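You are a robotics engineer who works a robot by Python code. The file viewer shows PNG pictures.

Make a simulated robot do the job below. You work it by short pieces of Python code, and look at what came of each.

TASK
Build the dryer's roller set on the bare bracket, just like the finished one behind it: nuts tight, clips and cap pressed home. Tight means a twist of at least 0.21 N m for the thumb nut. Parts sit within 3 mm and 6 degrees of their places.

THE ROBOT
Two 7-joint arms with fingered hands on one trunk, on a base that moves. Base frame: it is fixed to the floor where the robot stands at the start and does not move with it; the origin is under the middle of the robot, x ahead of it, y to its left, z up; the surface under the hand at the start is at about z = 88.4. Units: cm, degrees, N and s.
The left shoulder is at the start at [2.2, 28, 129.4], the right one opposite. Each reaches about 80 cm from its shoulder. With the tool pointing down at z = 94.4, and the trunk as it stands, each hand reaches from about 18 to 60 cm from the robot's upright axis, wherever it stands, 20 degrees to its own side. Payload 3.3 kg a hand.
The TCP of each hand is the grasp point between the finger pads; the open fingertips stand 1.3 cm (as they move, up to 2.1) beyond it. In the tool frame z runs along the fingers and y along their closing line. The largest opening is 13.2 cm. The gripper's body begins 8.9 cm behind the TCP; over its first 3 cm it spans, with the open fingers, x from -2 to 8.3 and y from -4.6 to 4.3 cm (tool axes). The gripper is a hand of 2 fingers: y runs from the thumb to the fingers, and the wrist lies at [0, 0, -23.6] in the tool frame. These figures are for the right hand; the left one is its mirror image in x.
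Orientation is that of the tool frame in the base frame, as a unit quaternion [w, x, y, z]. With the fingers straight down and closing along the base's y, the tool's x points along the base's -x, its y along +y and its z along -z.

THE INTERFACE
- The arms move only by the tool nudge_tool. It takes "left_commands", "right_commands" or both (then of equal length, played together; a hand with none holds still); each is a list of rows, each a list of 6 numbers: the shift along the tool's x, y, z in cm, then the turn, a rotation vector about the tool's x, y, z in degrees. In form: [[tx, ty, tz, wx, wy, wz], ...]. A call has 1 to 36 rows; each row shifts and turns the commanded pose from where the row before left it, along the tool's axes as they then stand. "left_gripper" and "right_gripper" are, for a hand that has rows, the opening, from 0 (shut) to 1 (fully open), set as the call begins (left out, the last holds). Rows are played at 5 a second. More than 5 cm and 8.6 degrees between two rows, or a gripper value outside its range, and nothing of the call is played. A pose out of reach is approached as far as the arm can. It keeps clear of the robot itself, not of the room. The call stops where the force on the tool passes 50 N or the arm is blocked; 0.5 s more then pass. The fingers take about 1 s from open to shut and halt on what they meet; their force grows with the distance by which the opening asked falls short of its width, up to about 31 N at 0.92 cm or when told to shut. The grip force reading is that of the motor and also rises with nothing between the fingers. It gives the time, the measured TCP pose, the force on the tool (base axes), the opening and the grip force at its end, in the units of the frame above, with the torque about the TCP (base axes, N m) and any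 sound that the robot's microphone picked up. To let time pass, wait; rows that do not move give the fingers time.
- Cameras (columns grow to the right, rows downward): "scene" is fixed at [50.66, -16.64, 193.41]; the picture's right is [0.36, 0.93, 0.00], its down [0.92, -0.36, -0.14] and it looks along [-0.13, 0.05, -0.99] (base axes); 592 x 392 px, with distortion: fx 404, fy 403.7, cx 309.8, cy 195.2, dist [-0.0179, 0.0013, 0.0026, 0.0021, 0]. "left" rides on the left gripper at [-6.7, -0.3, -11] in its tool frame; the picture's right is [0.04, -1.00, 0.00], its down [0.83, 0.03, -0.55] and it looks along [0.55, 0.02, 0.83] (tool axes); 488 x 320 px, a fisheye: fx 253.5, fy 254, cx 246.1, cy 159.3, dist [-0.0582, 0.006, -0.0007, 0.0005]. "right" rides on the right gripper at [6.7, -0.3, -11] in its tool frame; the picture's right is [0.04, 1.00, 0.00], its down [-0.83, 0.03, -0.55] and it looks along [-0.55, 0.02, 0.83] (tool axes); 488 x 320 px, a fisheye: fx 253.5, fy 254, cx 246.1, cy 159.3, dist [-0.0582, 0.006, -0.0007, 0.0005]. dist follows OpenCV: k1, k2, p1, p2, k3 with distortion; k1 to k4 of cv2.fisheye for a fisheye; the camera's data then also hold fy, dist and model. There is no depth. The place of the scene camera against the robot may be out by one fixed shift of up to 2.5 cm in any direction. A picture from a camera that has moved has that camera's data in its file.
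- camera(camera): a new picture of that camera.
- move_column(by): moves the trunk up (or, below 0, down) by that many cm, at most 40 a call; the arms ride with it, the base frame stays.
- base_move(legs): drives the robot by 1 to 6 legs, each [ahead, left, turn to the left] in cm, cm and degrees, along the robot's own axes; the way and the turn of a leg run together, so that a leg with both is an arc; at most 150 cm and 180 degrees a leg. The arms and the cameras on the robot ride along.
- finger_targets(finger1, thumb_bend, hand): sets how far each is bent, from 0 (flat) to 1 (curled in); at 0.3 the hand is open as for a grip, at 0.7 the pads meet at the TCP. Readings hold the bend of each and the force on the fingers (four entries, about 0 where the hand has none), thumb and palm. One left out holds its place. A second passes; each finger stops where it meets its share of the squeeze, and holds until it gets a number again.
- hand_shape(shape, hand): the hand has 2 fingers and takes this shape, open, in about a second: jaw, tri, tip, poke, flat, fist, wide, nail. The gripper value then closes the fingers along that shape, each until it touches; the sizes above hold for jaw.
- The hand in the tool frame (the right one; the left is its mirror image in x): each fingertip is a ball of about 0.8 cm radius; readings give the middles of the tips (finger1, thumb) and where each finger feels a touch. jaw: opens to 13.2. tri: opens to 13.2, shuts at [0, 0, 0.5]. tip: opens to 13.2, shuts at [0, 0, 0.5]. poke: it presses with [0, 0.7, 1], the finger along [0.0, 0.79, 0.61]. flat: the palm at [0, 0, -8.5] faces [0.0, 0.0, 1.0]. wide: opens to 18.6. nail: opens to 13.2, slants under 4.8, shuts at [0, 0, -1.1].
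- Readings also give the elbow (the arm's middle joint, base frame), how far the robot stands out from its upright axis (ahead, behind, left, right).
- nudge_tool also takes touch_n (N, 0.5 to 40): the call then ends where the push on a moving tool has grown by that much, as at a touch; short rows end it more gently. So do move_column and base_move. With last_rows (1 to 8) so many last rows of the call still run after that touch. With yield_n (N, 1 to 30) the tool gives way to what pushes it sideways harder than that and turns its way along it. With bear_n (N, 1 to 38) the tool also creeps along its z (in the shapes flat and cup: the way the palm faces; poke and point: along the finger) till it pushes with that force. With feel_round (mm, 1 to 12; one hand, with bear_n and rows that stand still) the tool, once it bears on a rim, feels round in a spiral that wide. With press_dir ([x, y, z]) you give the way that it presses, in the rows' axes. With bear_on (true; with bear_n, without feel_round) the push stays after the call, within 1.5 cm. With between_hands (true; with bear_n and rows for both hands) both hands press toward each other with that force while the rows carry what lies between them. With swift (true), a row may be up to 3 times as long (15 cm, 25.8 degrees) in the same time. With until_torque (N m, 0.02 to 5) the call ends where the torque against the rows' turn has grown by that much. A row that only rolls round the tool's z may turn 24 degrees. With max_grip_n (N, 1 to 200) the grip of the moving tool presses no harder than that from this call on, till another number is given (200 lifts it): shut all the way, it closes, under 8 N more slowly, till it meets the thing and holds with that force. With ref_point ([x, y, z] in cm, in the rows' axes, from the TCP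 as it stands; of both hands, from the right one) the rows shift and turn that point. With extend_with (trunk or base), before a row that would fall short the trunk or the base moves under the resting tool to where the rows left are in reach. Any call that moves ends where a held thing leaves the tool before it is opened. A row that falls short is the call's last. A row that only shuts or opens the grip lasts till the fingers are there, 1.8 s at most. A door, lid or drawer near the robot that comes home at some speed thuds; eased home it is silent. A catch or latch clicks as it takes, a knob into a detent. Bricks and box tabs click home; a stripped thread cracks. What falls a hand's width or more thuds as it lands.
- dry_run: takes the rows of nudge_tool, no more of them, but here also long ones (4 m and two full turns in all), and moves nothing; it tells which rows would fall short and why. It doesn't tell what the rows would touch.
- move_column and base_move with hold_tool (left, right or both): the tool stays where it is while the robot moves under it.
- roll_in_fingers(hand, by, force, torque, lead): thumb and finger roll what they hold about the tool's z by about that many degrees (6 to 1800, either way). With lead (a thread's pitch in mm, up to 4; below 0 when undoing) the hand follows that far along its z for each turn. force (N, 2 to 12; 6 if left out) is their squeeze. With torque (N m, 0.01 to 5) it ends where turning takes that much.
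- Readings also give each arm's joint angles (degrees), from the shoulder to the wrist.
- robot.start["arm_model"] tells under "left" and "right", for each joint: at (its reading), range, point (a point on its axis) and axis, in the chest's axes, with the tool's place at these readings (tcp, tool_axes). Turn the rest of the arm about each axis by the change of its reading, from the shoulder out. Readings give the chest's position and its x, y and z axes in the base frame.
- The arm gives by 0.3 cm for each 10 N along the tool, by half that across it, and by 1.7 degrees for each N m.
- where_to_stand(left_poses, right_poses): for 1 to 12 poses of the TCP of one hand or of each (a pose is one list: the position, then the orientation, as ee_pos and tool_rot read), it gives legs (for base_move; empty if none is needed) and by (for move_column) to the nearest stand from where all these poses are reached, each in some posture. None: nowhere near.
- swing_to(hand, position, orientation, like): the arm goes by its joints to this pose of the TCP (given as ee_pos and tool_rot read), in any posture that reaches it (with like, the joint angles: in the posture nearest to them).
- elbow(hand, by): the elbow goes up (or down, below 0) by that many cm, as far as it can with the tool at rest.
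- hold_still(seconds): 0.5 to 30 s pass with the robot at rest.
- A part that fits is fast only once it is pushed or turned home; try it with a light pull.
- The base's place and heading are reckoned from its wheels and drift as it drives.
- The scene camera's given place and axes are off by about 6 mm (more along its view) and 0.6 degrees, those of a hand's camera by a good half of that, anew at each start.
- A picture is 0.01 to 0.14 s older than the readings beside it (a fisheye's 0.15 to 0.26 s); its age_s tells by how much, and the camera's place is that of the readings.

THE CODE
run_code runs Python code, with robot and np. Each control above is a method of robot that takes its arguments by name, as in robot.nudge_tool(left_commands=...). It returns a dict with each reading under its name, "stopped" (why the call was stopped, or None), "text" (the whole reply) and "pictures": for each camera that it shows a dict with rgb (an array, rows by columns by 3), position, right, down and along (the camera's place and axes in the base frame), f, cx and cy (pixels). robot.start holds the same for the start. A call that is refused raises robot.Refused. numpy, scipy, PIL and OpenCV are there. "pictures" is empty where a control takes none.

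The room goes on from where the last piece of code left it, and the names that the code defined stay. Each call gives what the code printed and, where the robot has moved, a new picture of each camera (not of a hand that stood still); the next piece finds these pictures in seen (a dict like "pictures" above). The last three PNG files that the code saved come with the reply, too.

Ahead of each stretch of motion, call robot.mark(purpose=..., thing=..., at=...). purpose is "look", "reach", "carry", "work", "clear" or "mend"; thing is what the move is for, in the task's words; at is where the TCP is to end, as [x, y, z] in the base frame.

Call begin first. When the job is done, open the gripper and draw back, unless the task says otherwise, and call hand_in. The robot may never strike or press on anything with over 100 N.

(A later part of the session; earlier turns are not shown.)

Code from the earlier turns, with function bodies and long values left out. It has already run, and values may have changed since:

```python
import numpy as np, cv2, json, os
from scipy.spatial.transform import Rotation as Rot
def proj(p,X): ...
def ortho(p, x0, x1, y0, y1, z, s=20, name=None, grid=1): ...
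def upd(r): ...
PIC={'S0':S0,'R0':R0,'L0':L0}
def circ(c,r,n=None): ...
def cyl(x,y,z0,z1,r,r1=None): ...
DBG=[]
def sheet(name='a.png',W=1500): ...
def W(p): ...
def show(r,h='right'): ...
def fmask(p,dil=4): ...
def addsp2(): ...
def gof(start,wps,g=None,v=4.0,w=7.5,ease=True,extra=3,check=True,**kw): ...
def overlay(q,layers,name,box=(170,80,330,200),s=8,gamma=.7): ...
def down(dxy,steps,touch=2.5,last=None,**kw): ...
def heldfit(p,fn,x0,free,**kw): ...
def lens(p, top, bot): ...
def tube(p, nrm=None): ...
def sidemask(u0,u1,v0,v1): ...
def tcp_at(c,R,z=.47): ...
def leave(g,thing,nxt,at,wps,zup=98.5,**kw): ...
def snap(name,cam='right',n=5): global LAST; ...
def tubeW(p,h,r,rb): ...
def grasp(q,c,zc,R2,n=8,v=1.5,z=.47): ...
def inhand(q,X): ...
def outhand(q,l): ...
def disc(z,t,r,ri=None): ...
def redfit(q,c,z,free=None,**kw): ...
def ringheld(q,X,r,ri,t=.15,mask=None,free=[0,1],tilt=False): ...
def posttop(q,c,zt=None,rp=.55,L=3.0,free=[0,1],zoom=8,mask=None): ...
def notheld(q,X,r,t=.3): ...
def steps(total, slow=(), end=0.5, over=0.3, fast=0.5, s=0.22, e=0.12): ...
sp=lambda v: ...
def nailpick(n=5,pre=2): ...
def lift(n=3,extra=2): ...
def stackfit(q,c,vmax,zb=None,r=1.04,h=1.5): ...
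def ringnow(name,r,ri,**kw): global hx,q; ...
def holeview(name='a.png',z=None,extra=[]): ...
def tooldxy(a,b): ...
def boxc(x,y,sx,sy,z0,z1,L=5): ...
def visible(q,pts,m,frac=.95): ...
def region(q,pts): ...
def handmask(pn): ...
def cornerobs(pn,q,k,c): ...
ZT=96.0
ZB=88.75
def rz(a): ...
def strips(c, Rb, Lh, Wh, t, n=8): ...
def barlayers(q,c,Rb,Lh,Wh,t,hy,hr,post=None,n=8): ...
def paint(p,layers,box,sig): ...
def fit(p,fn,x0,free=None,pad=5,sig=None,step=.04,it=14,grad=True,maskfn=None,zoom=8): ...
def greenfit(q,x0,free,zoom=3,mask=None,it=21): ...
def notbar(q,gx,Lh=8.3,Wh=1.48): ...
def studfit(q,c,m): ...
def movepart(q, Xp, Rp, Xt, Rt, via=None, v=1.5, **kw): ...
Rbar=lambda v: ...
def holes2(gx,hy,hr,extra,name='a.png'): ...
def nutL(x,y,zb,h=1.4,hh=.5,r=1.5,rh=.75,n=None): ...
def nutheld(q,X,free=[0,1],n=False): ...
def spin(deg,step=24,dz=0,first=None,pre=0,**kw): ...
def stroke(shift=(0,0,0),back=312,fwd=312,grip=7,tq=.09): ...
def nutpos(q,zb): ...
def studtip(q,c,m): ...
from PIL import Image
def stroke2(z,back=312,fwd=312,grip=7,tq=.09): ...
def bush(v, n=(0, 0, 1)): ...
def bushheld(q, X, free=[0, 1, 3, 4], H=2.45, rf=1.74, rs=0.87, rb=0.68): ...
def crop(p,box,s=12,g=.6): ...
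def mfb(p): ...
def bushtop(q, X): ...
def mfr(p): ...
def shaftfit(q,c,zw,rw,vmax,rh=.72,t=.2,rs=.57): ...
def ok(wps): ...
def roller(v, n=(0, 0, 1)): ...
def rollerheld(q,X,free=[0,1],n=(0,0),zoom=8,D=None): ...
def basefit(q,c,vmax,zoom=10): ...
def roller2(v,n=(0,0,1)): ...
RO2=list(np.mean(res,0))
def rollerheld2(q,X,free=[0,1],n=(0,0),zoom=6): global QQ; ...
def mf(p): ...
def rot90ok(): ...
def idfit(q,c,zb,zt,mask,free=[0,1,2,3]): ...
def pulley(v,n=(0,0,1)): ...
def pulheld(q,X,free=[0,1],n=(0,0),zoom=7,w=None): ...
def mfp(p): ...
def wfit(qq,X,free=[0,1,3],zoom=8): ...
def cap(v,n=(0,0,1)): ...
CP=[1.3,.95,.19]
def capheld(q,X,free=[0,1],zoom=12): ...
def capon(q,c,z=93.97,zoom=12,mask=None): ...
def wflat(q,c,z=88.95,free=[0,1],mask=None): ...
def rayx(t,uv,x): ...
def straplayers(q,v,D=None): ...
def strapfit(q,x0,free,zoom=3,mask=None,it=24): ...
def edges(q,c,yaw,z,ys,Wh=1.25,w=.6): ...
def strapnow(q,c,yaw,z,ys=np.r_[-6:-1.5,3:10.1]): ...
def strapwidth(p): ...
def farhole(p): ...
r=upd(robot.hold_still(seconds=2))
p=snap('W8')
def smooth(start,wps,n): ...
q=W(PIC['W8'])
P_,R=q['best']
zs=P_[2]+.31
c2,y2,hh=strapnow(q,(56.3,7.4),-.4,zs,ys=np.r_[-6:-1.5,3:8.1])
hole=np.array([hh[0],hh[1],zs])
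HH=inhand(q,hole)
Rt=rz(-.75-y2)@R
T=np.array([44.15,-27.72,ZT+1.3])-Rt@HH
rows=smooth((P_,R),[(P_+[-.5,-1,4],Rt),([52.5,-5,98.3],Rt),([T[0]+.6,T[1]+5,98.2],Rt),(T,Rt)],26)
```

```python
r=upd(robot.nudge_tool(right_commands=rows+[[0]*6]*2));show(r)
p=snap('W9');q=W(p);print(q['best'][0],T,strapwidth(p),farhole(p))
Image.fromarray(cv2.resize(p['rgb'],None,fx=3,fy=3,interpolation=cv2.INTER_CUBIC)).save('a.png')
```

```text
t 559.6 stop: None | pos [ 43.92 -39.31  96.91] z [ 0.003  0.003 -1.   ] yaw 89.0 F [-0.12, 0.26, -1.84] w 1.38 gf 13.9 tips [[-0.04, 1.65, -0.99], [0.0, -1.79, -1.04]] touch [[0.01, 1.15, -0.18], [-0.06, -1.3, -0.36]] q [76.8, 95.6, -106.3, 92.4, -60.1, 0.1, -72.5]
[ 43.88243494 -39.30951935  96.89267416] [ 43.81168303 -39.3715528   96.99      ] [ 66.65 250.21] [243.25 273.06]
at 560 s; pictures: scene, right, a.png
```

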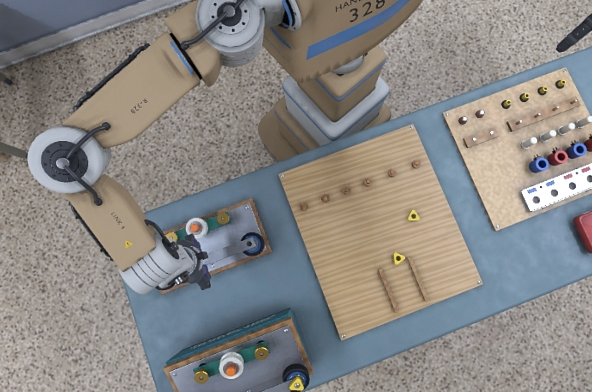

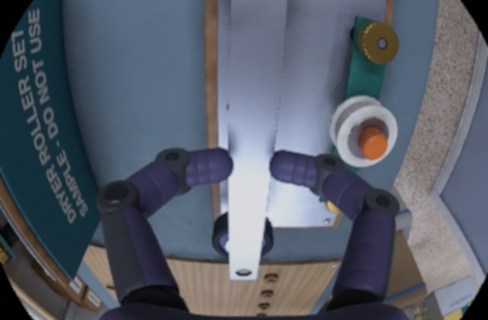

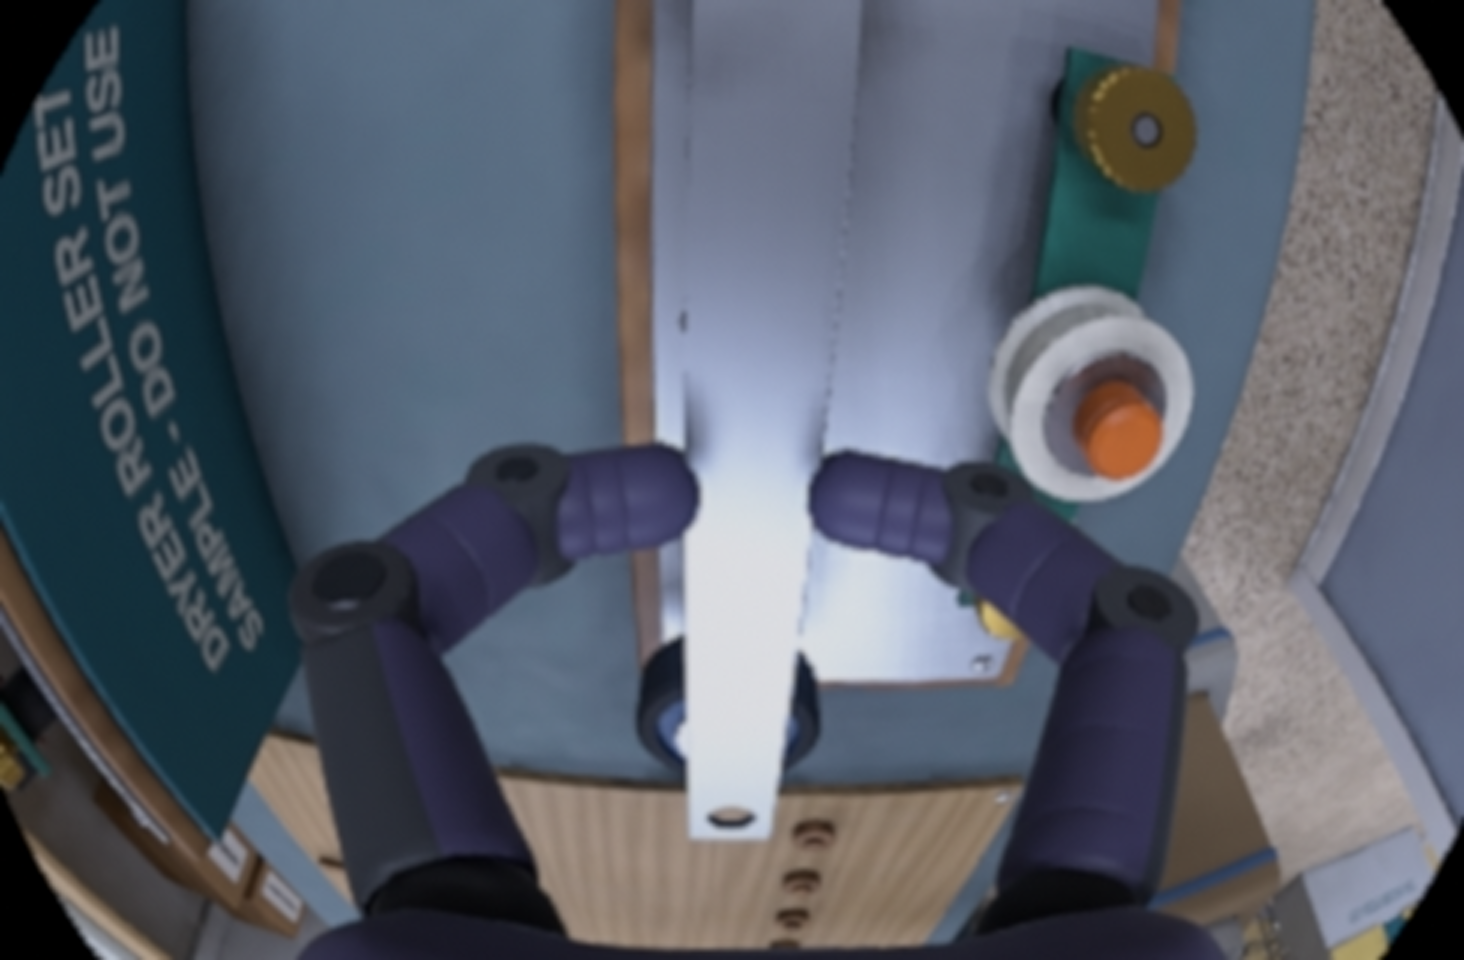

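```python
def lineedge(q,c,yaw,z,ys,x0,w=.4,chan=lambda v:v[:,2]-v[:,0],sgn=1,n=61,blur=.5,avg=3):
    Rb=rz(yaw);I=cv2.GaussianBlur(q['rgb'].astype('f4'),(0,0),blur);out=[]
    for y in ys:
        u=np.linspace(x0-w,x0+w,n);g=0
        for dy in np.linspace(-.35,.35,avg):
            uv=proj(q,np.c_[u,np.full(n,y+dy),np.zeros(n)]@Rb.T+[c[0],c[1],z]).astype('f4')
            g=g+chan(cv2.remap(I,uv[None,:,0],uv[None,:,1],cv2.INTER_CUBIC)[0])
        g=np.gradient(g/avg);g=np.abs(g) if sgn==0 else g*sgn
        k=np.argmax(g);m=(g>.5*g[k])&(np.abs(np.arange(n)-k)<12);out.append([y,(u[m]*g[m]).sum()/g[m].sum(),g[k]])
    return np.array(out)
P_,R=q['best'];print(np.degrees(np.arctan2(-R[0,1],R[1,1])))
zs=P_[2]+.2
Image.fromarray(ortho.__name__ and crop(p,(195,0,305,300),5,1)).save('b.png')
C0=(44.0,-39.2)
# board's back edge (top of wood, towards +x) and plate edge
for nm,z,x0,sg in(('wood/table',89.2,3.6,1),('plate/wood',89.57,2.7,-1)):
    E=lineedge(q,C0,-.75,z,np.arange(-7.5,3.1,1),x0,w=.6,sgn=sg);k=np.polyfit(E[:,0],E[:,1],1);print(nm,np.round(E[:,1],2),'yaw',-.75-np.degrees(k[0]))
    E=lineedge(q,C0,-.75,z,np.arange(10,14.1,1),x0,w=.6,sgn=sg);print('   far',np.round(E[:,1],2))
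for s in(1,-1):
    E=lineedge(q,C0,-.75,zs,np.r_[-7.5:-1.4,2.5:12.6],s*1.2,w=.35,chan=lambda v:v.mean(1),sgn=0,avg=7);print(s,np.round(E.T,2))
```

```text
89.06014825707928
wood/table [3.58 3.58 3.58 3.56 3.57 3.57 3.57 3.55 3.57 3.56 3.56] yaw -0.5951519874812784
   far [3.56 3.57 3.52 3.53 3.58]
plate/wood [2.63 2.63 2.62 2.61 2.6  2.6  2.6  2.6  2.6  2.58 2.57] yaw -0.4873268868183154
   far [2.56 2.59 2.66 2.92 2.4 ]
1 [[-7.5  -6.5  -5.5  -4.5  -3.5  -2.5  -1.5   2.5   3.5   4.5   5.5   6.5
   7.5   8.5   9.5  10.5  11.5  12.5 ]
 [ 1.17  1.25  1.17  1.41  1.19  1.25  1.22  1.2   1.19  1.22  1.23  1.23
   1.46  1.27  1.23  1.22  1.23  1.23]
 [ 3.2   0.78  1.18  0.38  0.34  1.44  4.94  8.5   3.87 13.19 13.11  9.65
   6.65  7.88  9.81  5.09  4.09  3.  ]]
-1 [[-7.5  -6.5  -5.5  -4.5  -3.5  -2.5  -1.5   2.5   3.5   4.5   5.5   6.5
   7.5   8.5   9.5  10.5  11.5  12.5 ]
 [-1.15 -1.14 -1.15 -1.16 -1.19 -1.19 -1.2  -1.09 -1.09 -1.15 -1.17 -1.18
  -1.16 -1.15 -1.15 -1.14 -1.13 -1.11]
 [ 3.85  1.78  1.38  0.53  0.59  1.07  3.03  2.33  2.1   7.15 10.66  8.92
   7.94  9.15  7.77  4.75  4.53  3.19]]
at 560 s; pictures: b.png
```

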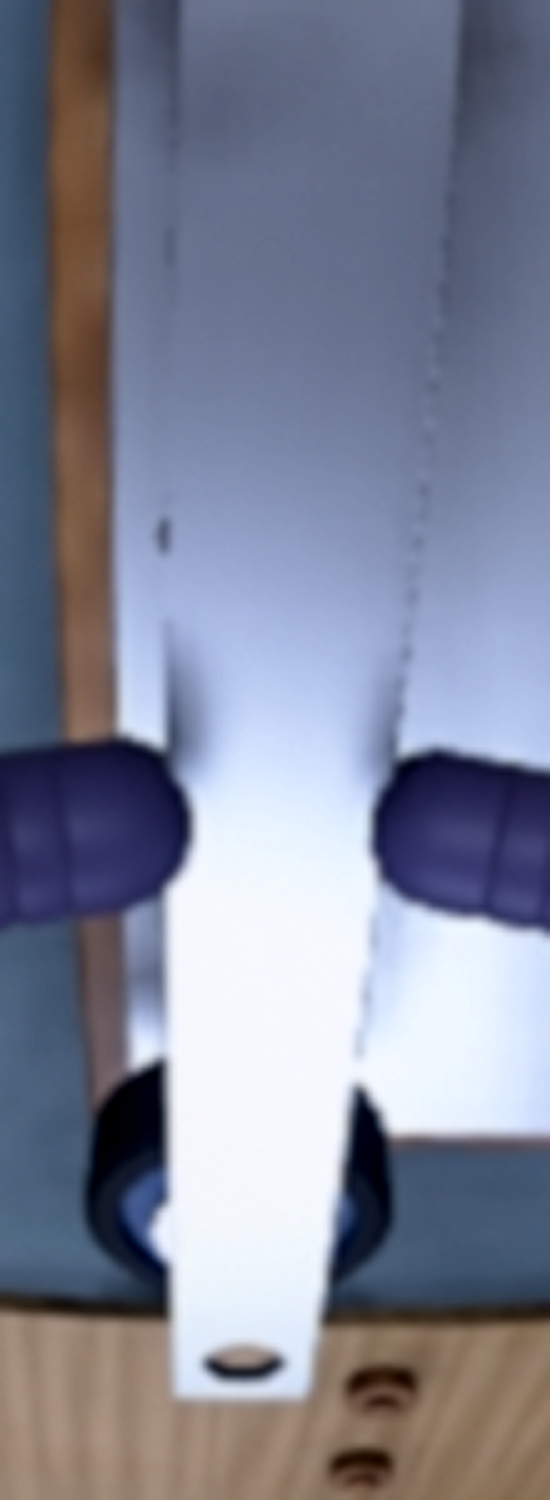

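```python
DBG.clear()
def tipfit(qq,c,z=ZT,rad=.62):
    def mf(p):
        m=np.zeros((320,488),np.uint8);cv2.fillConvexPoly(m,cv2.convexHull(np.round(proj(p,cyl(c[0],c[1],z-.5,z,rad+.15))).astype(np.int32)),1);return m>0
    return fit(qq,lambda v:[cyl(v[0],v[1],z-1.5,z-.28,.57),cyl(v[0],v[1],z-.28,z,.57,.38),circ((v[0],v[1],z),.38)],list(c),pad=3,maskfn=mf,step=.03,it=21,zoom=8)
for nm,c,ys in(('V6',(44.12,-27.77),np.arange(-9,-3.9,1)),('U6',(43.8,-50.76),np.arange(6,14,1.5)),('U5',(43.9,-50.8),np.arange(6,14,1.5)),('L4',(44.25,-27.75),np.arange(-12,-4,1.5)),('M4',(43.94,-50.8),np.arange(4,14,1.5))):
    qq=W(PIC[nm]);x,e=tipfit(qq,c);E=lineedge(qq,x,-.62,89.57,ys,2.6,w=.5,sgn=-1);E2=lineedge(qq,x,-.62,89.2,ys,3.55,w=.5,sgn=1)
    print(nm,x,e,np.round(E[:,1],2),np.round(E2[:,1],2))
q=W(PIC['W9'])
ms=np.ones((320,488),bool);ms[:,226:270]=False
QQ=q;x,e=fit(q,lambda v:roller2([v[0],v[1],v[2],*RO2])[:3],[44.15,-27.72,91.85],free=[0,1],pad=3,maskfn=lambda p:ms,it=24,zoom=8);print('roller',x,e)
x,e=fit(q,lambda v:[cyl(v[0],v[1],92.0,92.98,1.47),circ((v[0],v[1],92.98),1.38),circ((v[0],v[1],92.98),.40),circ((v[0],v[1],92.98),.31)],[35.4,-46.0],pad=3,it=24,zoom=8);print('nut',x,e)
x,e=fit(q,lambda v:cap([v[0],v[1],93.97,*CP]),[35.5,-39.15],pad=2,it=24,zoom=8);print('cap',x,e)
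h0=(44.19,-27.68);zs=q['best'][0][2]+.2
x,e=fit(q,lambda v:[np.array([[a,b,0] for a in(-1.19,1.19) for b in(-2.2,1.33)])@rz(-.87).T+[v[0],v[1],zs],circ((v[0],v[1],zs),.65),lens(q,circ((v[0],v[1],zs),.65),circ((v[0],v[1],zs-.33),.65))],list(h0),pad=3,it=24,zoom=12,maskfn=lambda p:np.mgrid[:320,:488][0]>264);print('hole',x,e,inhand(q,np.r_[x,zs]))
sheet('a.png')
```

```text
V6 [ 44.086 -27.863] 45.8 [2.53 2.47 2.47 2.48 2.47 2.47] [3.43 3.43 3.43 3.42 3.43 3.43]
U6 [ 43.775 -50.806] 51.6 [2.5  2.55 2.58 2.55 2.54 2.54] [3.44 3.43 3.43 3.44 3.44 3.44]
U5 [ 43.915 -50.872] 37.9 [2.56 2.54 2.59 2.55 2.55 2.56] [3.45 3.44 3.45 3.45 3.44 3.44]
L4 [ 44.135 -27.763] 28.0 [2.58 2.57 2.52 2.52 2.51 2.47] [3.47 3.45 3.44 3.45 3.43 3.2 ]
M4 [ 43.932 -50.764] 30.8 [2.25 2.23 2.5  2.49 2.5  2.51 2.55] [3.18 3.52 3.36 3.4  3.42 3.42 3.41]
roller [ 44.325 -27.556  91.85 ] 43.7
nut [ 35.645 -45.753] 13.8
cap [ 35.706 -39.022] 17.2
hole [ 44.192 -27.734] 8.5 [-11.57955245  -0.12032233  -0.1672314 ]
at 560 s; pictures: a.png
```

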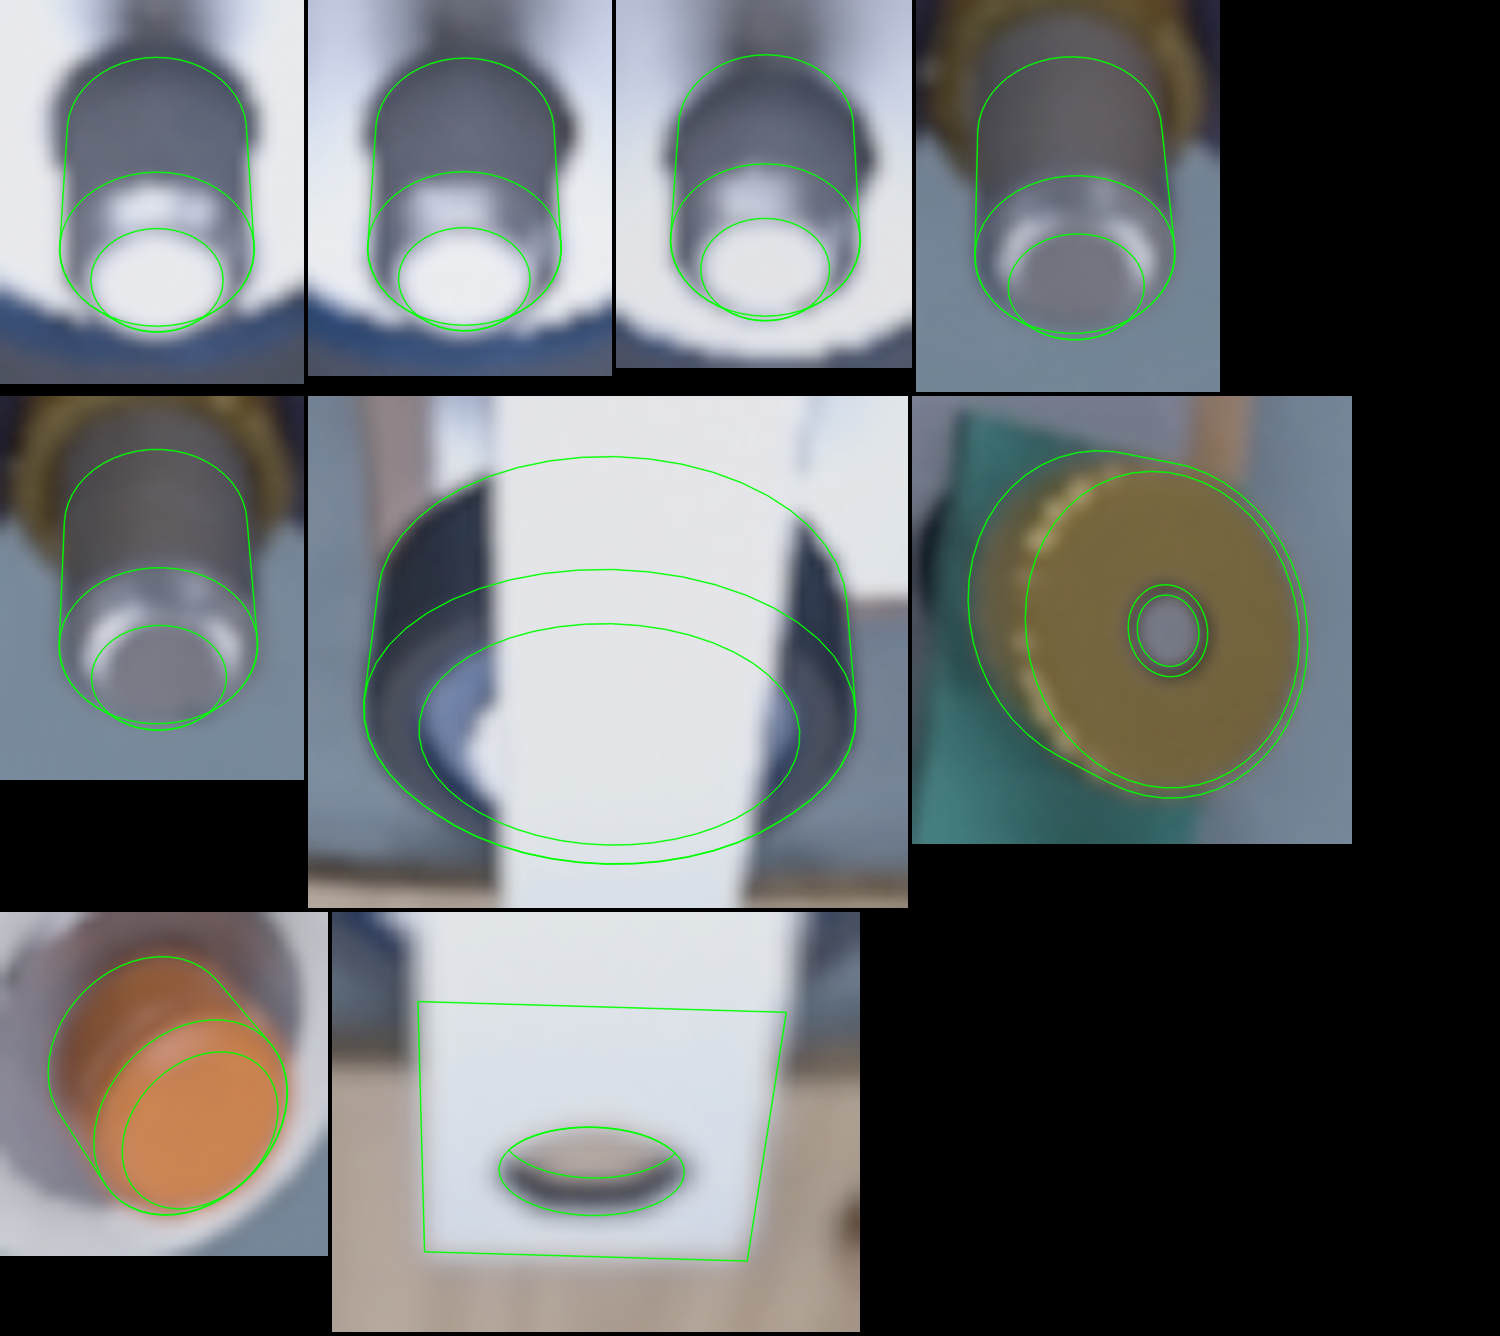

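```python
P_,R=q['best']
r=gof((P_,R),[(P_+[.11,.145,-.3],rz(.19)@R),(P_+[.11,.145,-.55],rz(.19)@R)],v=.25,extra=2)
def strapstate(name):
    global q,p
    p=snap(name);q=W(p);P_,R=q['best'];zs=P_[2]+.18
    E=lineedge(q,C0,-.62,89.2,np.r_[-7.5:3.1,10:14.1],3.55,w=.5,sgn=1);ke=np.polyfit(E[:,0],E[:,1]-3.44,1)
    ys=np.r_[-7.4,-6.8,-1.6,4.5,5.5,6.5,8.5,9.5,10.5,12.3]
    A_=lineedge(q,C0,-.62,zs,ys,1.3,w=.35,chan=lambda v:v.mean(1),sgn=0,avg=7);B_=lineedge(q,C0,-.62,zs,ys,-1.05,w=.35,chan=lambda v:v.mean(1),sgn=0,avg=7)
    mid=(A_[:,1]+B_[:,1])/2;wd=(A_[:,1]-B_[:,1])/2;w=np.minimum(np.minimum(A_[:,2],B_[:,2]),4)*(np.abs(wd-1.18)<.07);ks=np.polyfit(ys,mid,1,w=w)
    print('TCP',np.round(P_,2),'mid',np.round(mid,2),'wd',np.round(wd,2))
    print('shaft minus strap x: near %.3f far %.3f'%tuple(np.polyval(ke-ks,[-11.5,11.5])))
    xn,e=fit(q,lambda v:[cyl(v[0],v[1],92.0,92.98,1.47),circ((v[0],v[1],92.98),1.38),circ((v[0],v[1],92.98),.40),circ((v[0],v[1],92.98),.31)],[35.6,-45.8],pad=3,it=18,zoom=4);DBG.pop()
    PLy=xn[1]+6.71+11.49;PLx=C0[0]+np.polyval(ke,11.5)+11.6*np.sin(np.radians(.62));h=outhand(q,np.array([-11.59,-.12,-.17]))
    print('PL',round(PLx,3),round(PLy,3),'hole (level)',np.round(h,3))
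    uv=np.round(proj(q,h[None])[0]).astype(int)
    DBG.append(overlay(q,[circ(h,.65),circ((PLx,PLy,ZT),.38),circ((PLx,PLy,ZT-.28),.57)],None,box=(uv[0]-30,uv[1]-24,uv[0]+30,uv[1]+16),s=12))
    DBG.append(crop(p,(uv[0]-30,uv[1]-24,uv[0]+30,uv[1]+16),12,1))
DBG.clear();strapstate('W10');sheet('a.png')
```

```text
t 560.9 stop: None | pos [ 44.05 -39.15  96.38] z [ 0.003  0.003 -1.   ] yaw 89.0 F [-0.11, -0.37, -1.63] w 1.38 gf 14.2 tips [[-0.04, 1.65, -0.99], [0.0, -1.79, -1.04]] touch [[0.0, 1.18, -0.23], [-0.01, -1.3, -0.32]] q [76.1, 94.9, -107.0, 92.2, -58.7, 0.1, -72.1]
TCP [ 43.98 -39.16  96.39] mid [0.09 0.12 0.12 0.14 0.14 0.14 0.13 0.16 0.16 0.17] wd [1.16 1.19 1.21 1.18 1.2  1.2  1.37 1.21 1.19 1.18]
shaft minus strap x: near 0.018 far -0.089
PL 44.2 -27.735 hole (level) [ 44.286 -27.575  96.591]
at 561 s; pictures: scene, right, a.png
```

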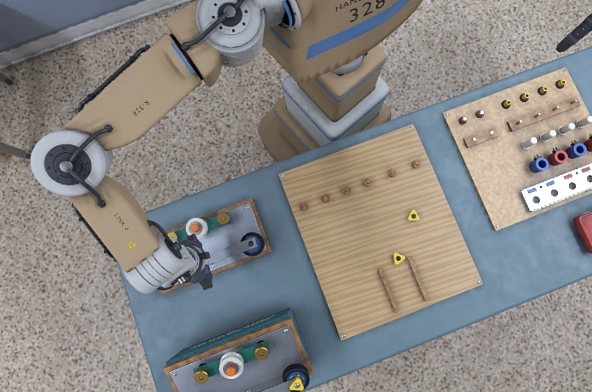

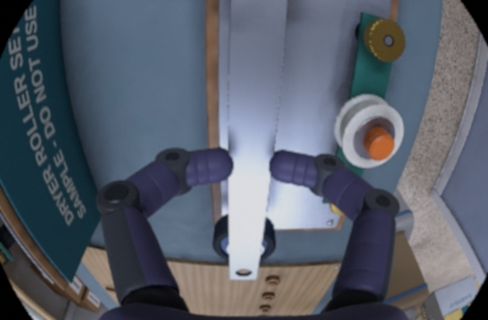

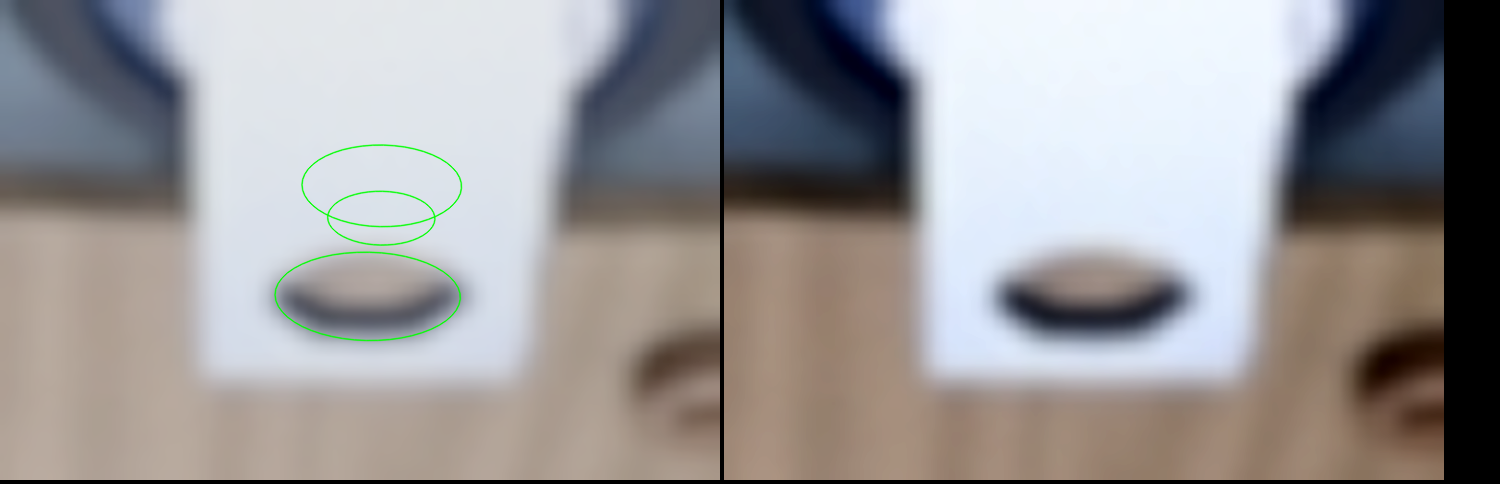

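```python
P_,R=q['best']
r=gof((P_,R),[(P_+[-.035,-.12,-.18],rz(.22)@R)],v=.15,extra=2)
DBG.clear();strapstate('W11');sheet('a.png')
```

```text
t 561.8 stop: None | pos [ 43.92 -39.14  96.08] z [ 0.003  0.003 -1.   ] yaw 89.0 F [0.19, -0.19, -1.76] w 1.38 gf 13.8 tips [[-0.04, 1.65, -0.99], [0.0, -1.79, -1.04]] touch [[-0.03, 1.09, -0.2], [-0.12, -1.29, -0.27]] q [75.9, 94.8, -107.2, 91.8, -58.3, 0.3, -72.3]
TCP [ 43.95 -39.2   96.17] mid [0.05 0.27 0.26 0.14 0.12 0.12 0.1  0.14 0.14 0.16] wd [1.16 1.38 1.38 1.15 1.2  1.2  1.4  1.22 1.19 1.17]
shaft minus strap x: near -0.016 far -0.112
PL 44.165 -27.645 hole (level) [ 44.271 -27.618  96.378]
at 562 s; pictures: scene, a.png
```

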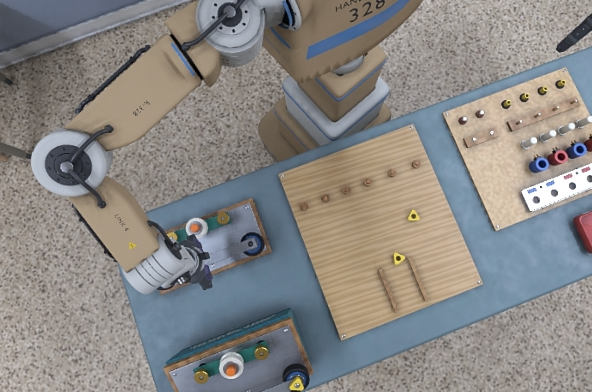

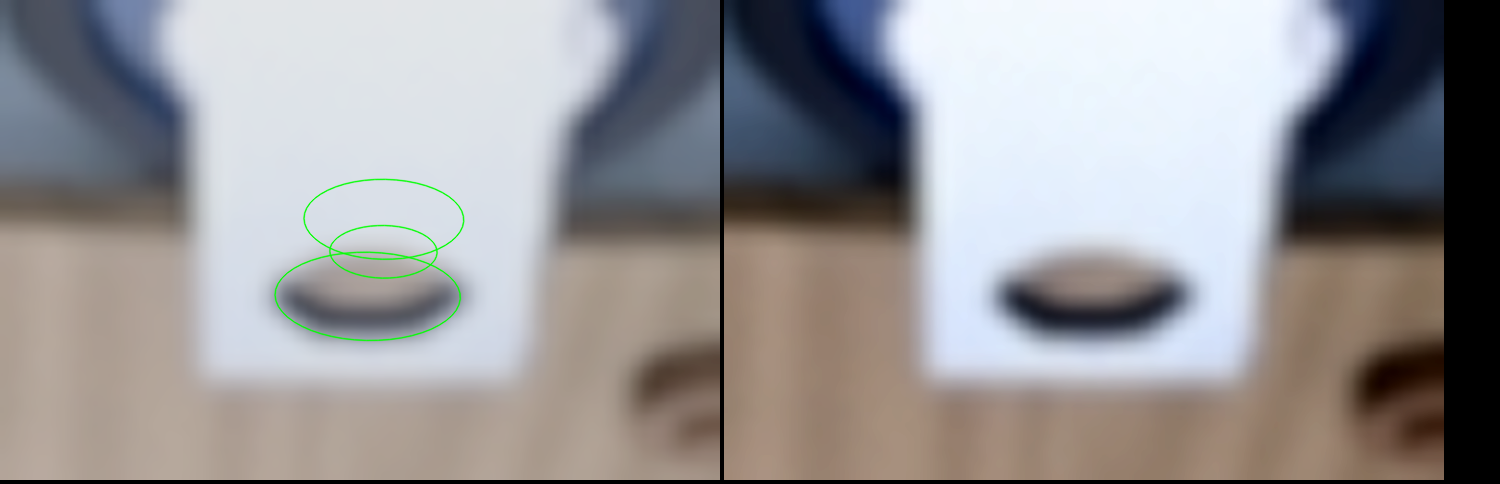

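```python
r=down((-.06,0),[.03,.1,.12,.12,.13],touch=2.4)
DBG.clear();strapstate('W12');sheet('a.png');print(farhole(p))
```

```text
t 563.2 stop: None | pos [ 43.78 -39.21  95.79] z [ 0.003  0.003 -1.   ] yaw 89.0 F [0.2, 0.9, -2.2] w 1.42 gf 13.8 tips [[-0.04, 1.65, -0.99], [0.0, -1.79, -1.04]] touch [[-0.02, 1.0, -0.24], [-0.01, -1.32, -0.28]] q [75.2, 94.5, -107.9, 91.5, -56.9, 0.3, -72.2]
TCP [ 43.74 -39.19  95.73] mid [ 0.13  0.12  0.12  0.18 -0.09 -0.09 -0.01 -0.01 -0.08 -0.05] wd [1.46 1.45 1.45 1.4  1.2  1.21 1.3  1.33 1.2  1.17]
shaft minus strap x: near 0.068 far -0.046
PL 44.016 -27.609 hole (level) [ 44.056 -27.6    95.921]
[243.02 273.5 ]
at 563 s; pictures: scene, right, a.png
```

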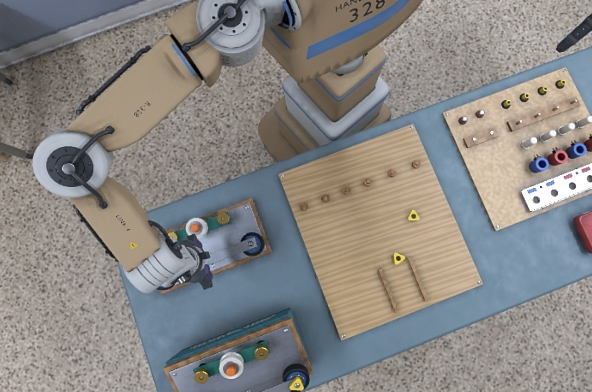

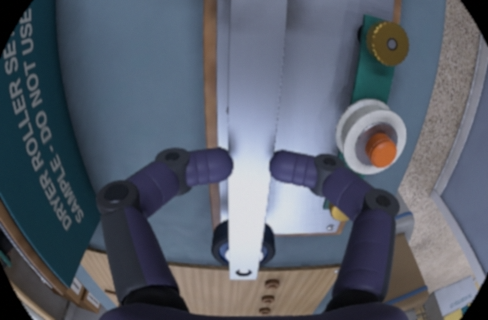

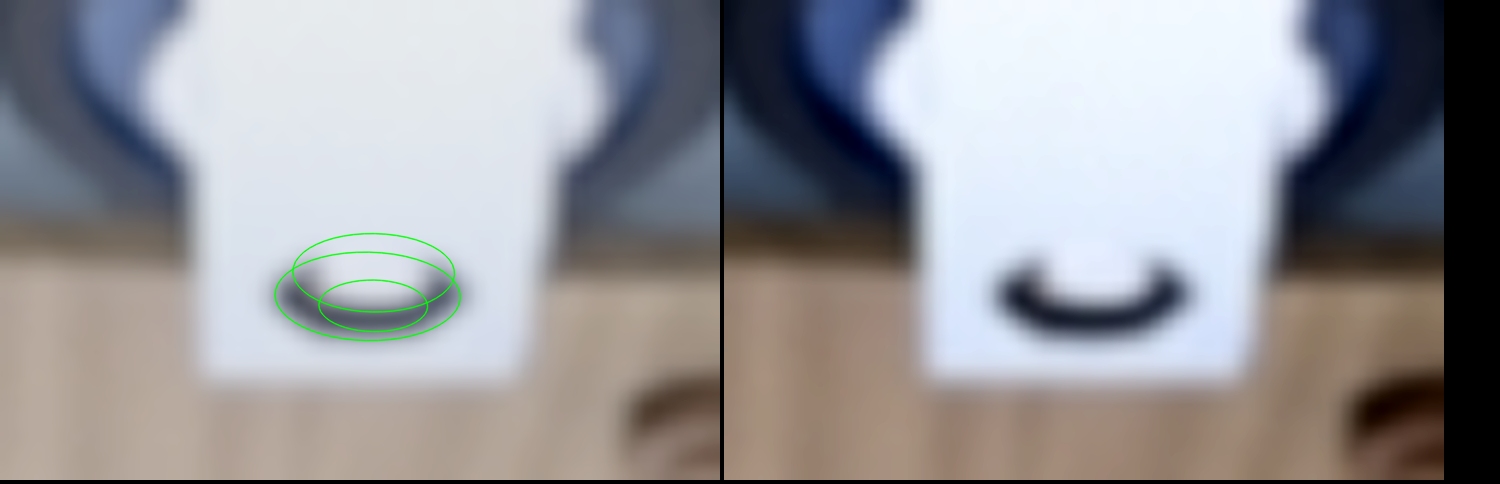

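```python
r=down((0,0),[.12]*4,touch=2.4)
DBG.clear();strapstate('W13');sheet('a.png')
```

```text
t 564.3 stop: None | pos [ 43.72 -39.28  95.22] z [ 0.     0.003 -1.   ] yaw 89.0 F [-0.8, -0.7, -1.5] w 1.43 gf 13.9 tips [[0.02, 1.49, -1.1], [-0.01, -1.91, -1.0]] touch [[-0.14, 0.99, -0.31], [0.12, -1.44, -0.21]] q [74.6, 93.8, -108.5, 90.9, -55.6, 0.5, -72.1]
TCP [ 43.71 -39.2   95.27] mid [-0.07 -0.07  0.21  0.21 -0.04 -0.04 -0.02  0.04 -0.   -0.01] wd [1.17 1.16 1.41 1.39 1.18 1.2  1.2  1.42 1.23 1.18]
shaft minus strap x: near 0.012 far -0.066
PL 44.046 -27.61 hole (level) [ 44.017 -27.617  95.479]
at 564 s; pictures: scene, right, a.png
```

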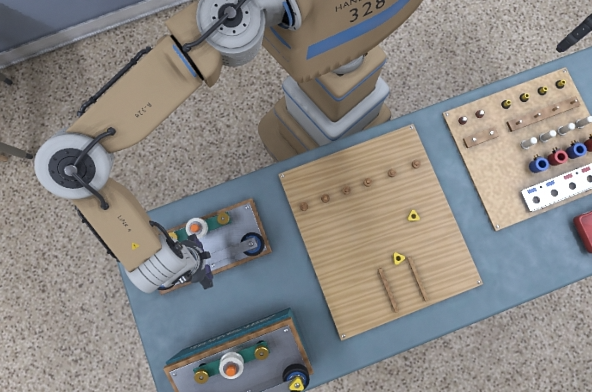

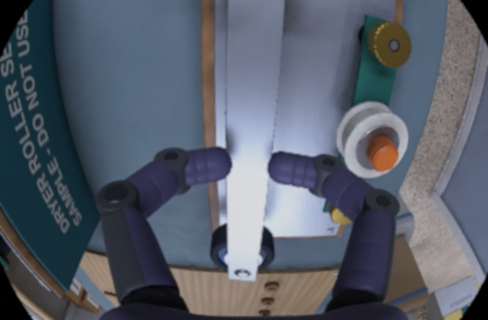

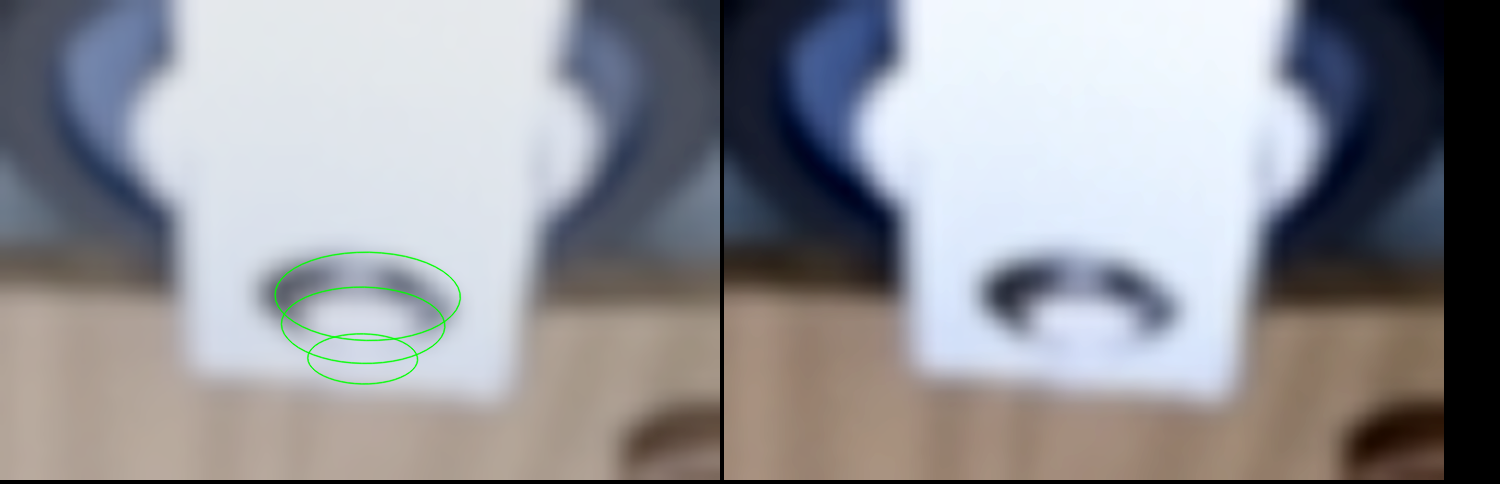

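```python
r=down((-.05,-.03),[.05]+[.14]*10,touch=3.0)
DBG.clear();strapstate('W14');sheet('a.png')
ps=robot.camera(camera='scene')['pictures']['scene'];Image.fromarray(cv2.resize(ps['rgb'][195:305,135:285],None,fx=9,fy=9,interpolation=cv2.INTER_CUBIC)).save('b.png')
```

```text
t 566.7 stop: stopped in row 10 (right hand): the held thing left the tool; the commanded pose is now the measured one | pos [ 43.72 -39.18  94.42] z [ 0.006  0.003 -1.   ] yaw 89.0 F [0.7, -0.2, 7.6] w 0.02 gf 2.9 tips [[-0.04, 0.55, -1.12], [-0.04, -0.81, -1.19]] touch None q [73.1, 92.9, -109.7, 90.1, -52.9, 0.8, -71.9]
   > stopped in row 10 (right hand): the held thing left the tool; the commanded pose is now the measured one
TCP [ 43.7  -39.19  94.43] mid [-0.04 -0.04 -0.04 -0.04  0.23 -0.04 -0.04 -0.03  0.07 -0.03] wd [1.17 1.17 1.19 1.16 1.41 1.19 1.22 1.22 1.4  1.22]
shaft minus strap x: near 0.037 far 0.034
PL 44.126 -27.618 hole (level) [ 44.013 -27.606  94.644]
at 567 s; pictures: scene, right, a.png, b.png
```

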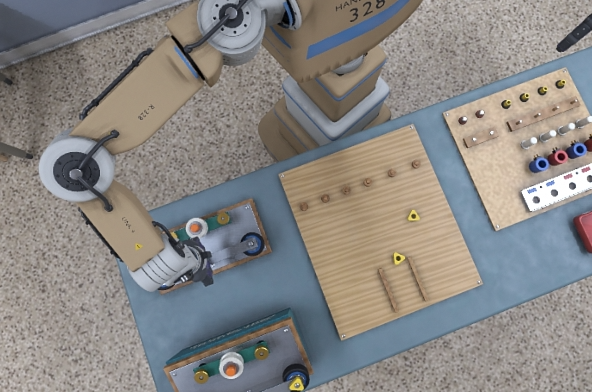

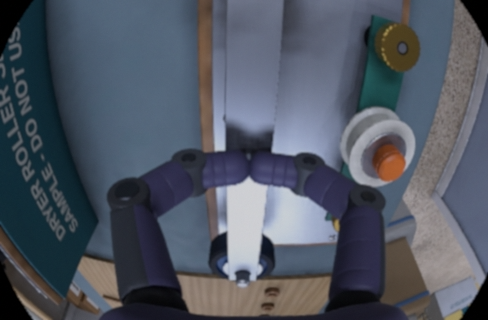

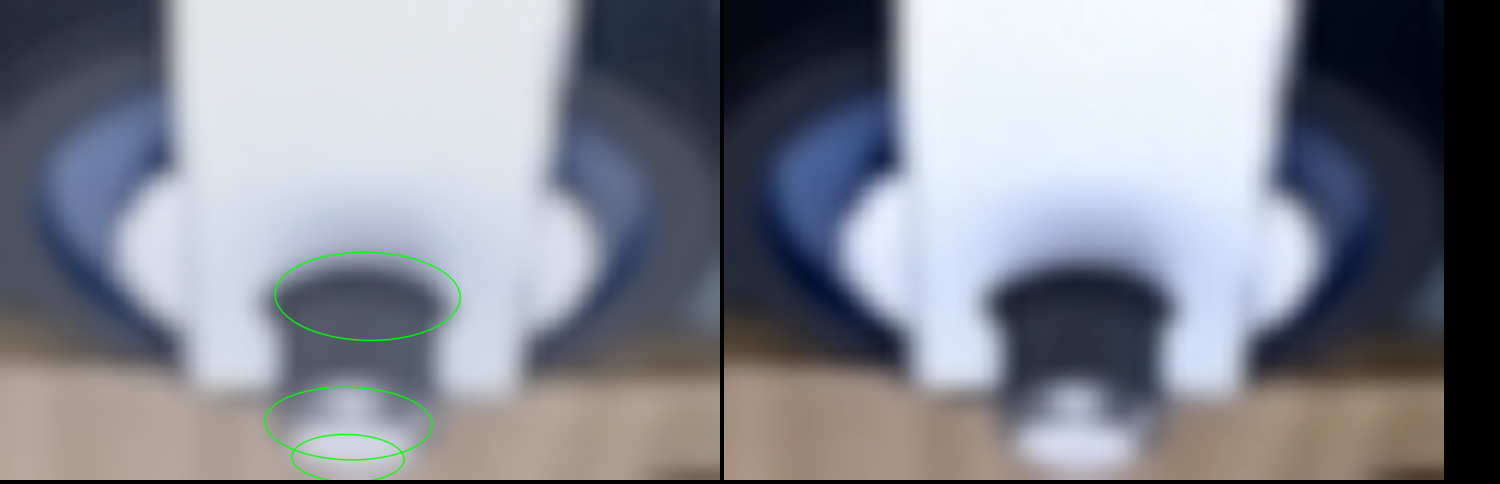

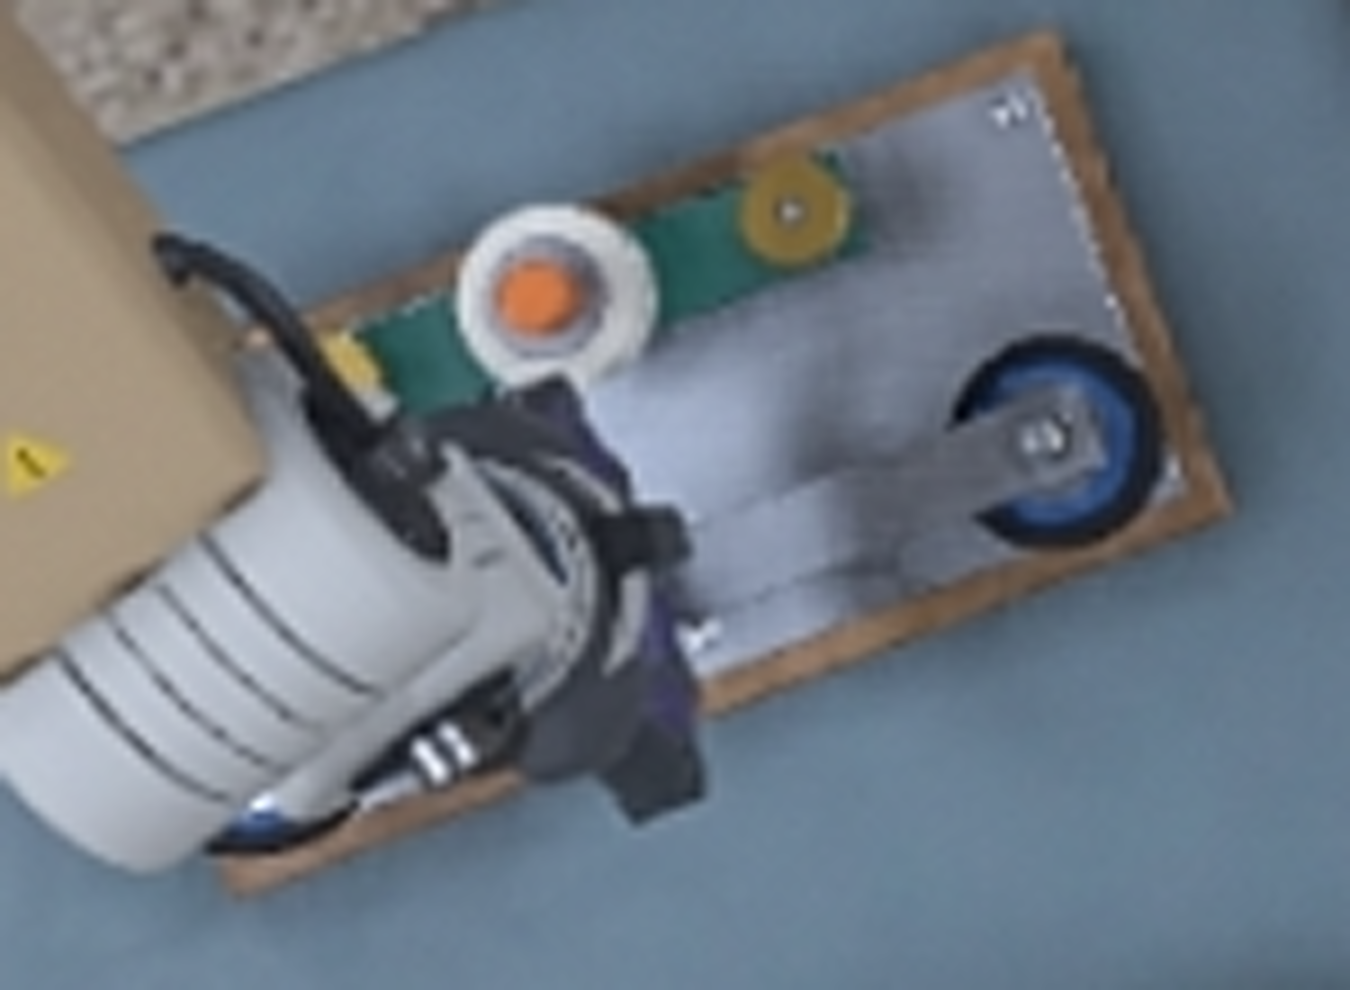

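```python
def tripts(c,ang,ri=1.0,rv=1.7,n=(0,0,1)):
    # triangle with cut corners; ang = direction of a corner
    pts=[]
    for k in range(3):
        a=np.radians(ang+120*k);u=np.array([np.cos(a),np.sin(a),0]);w=np.array([-u[1],u[0],0]);hw=(2*ri-rv)*np.tan(np.radians(30))
        pts+= [u*rv-w*hw,u*rv+w*hw]
    pts=np.array(pts);n=np.array(n,float);n/=np.linalg.norm(n);ax=np.cross([0,0,1],n);s=np.linalg.norm(ax)
    if s>1e-9: pts=pts@Rot.from_rotvec(ax/s*np.arctan2(s,n[2])).as_matrix().T
    return pts+np.array(c,float)
def clip(qq,v,n=(0,0,1)):
    # x,y,zb,ang,H,ri,rv,rh
    n=np.array(n,float);n/=np.linalg.norm(n);c=np.array(v[:3],float);ang,H,ri,rv,rh=v[3:8];top=tripts(c+n*H,ang,ri,rv,n);ht=circ(c+n*H,rh,n);l=lens(qq,ht,circ(c,rh,n))
    return [np.vstack([top,tripts(c,ang,ri,rv,n)]),top,ht,l if len(l)>2 else ht[:3]*.001+(c+n*H)*.999]
DBG.clear();CL=[]
for nm,c,a in(('W1',(60.78,4.91),85),('W6',(60.78,4.91),85),('T1',(52.44,12.82),-85),('T2',(52.44,12.82),-85),('P1',(52.44,12.82),-85)):
    qq=W(PIC[nm]);x,e=fit(qq,lambda v:clip(qq,v),[*c,ZB,a,.85,1.05,1.7,.62],free=[0,1,3,4,5,6,7],pad=3,it=36,step=[.03,.03,.03,1.2,.03,.02,.02,.02],zoom=7,maskfn=lambda p:fmask(p,1));print(nm,x,e);CL.append(x)
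sheet('a.png')
```

```text
W1 [60.766  4.932 88.75  75.037  0.871  1.059  1.592  0.609] 19.5
W6 [60.758  4.951 88.75  75.316  0.909  1.055  1.592  0.615] 18.1
T1 [ 52.451  12.669  88.75  -79.924   0.813   1.074   1.595   0.609] 10.7
T2 [ 52.379  12.568  88.75  -79.547   0.797   1.059   1.585   0.601] 10.3
P1 [ 52.216  12.727  88.75  -79.197   0.877   1.07    1.607   0.579] 15.1
at 567 s; pictures: a.png
```

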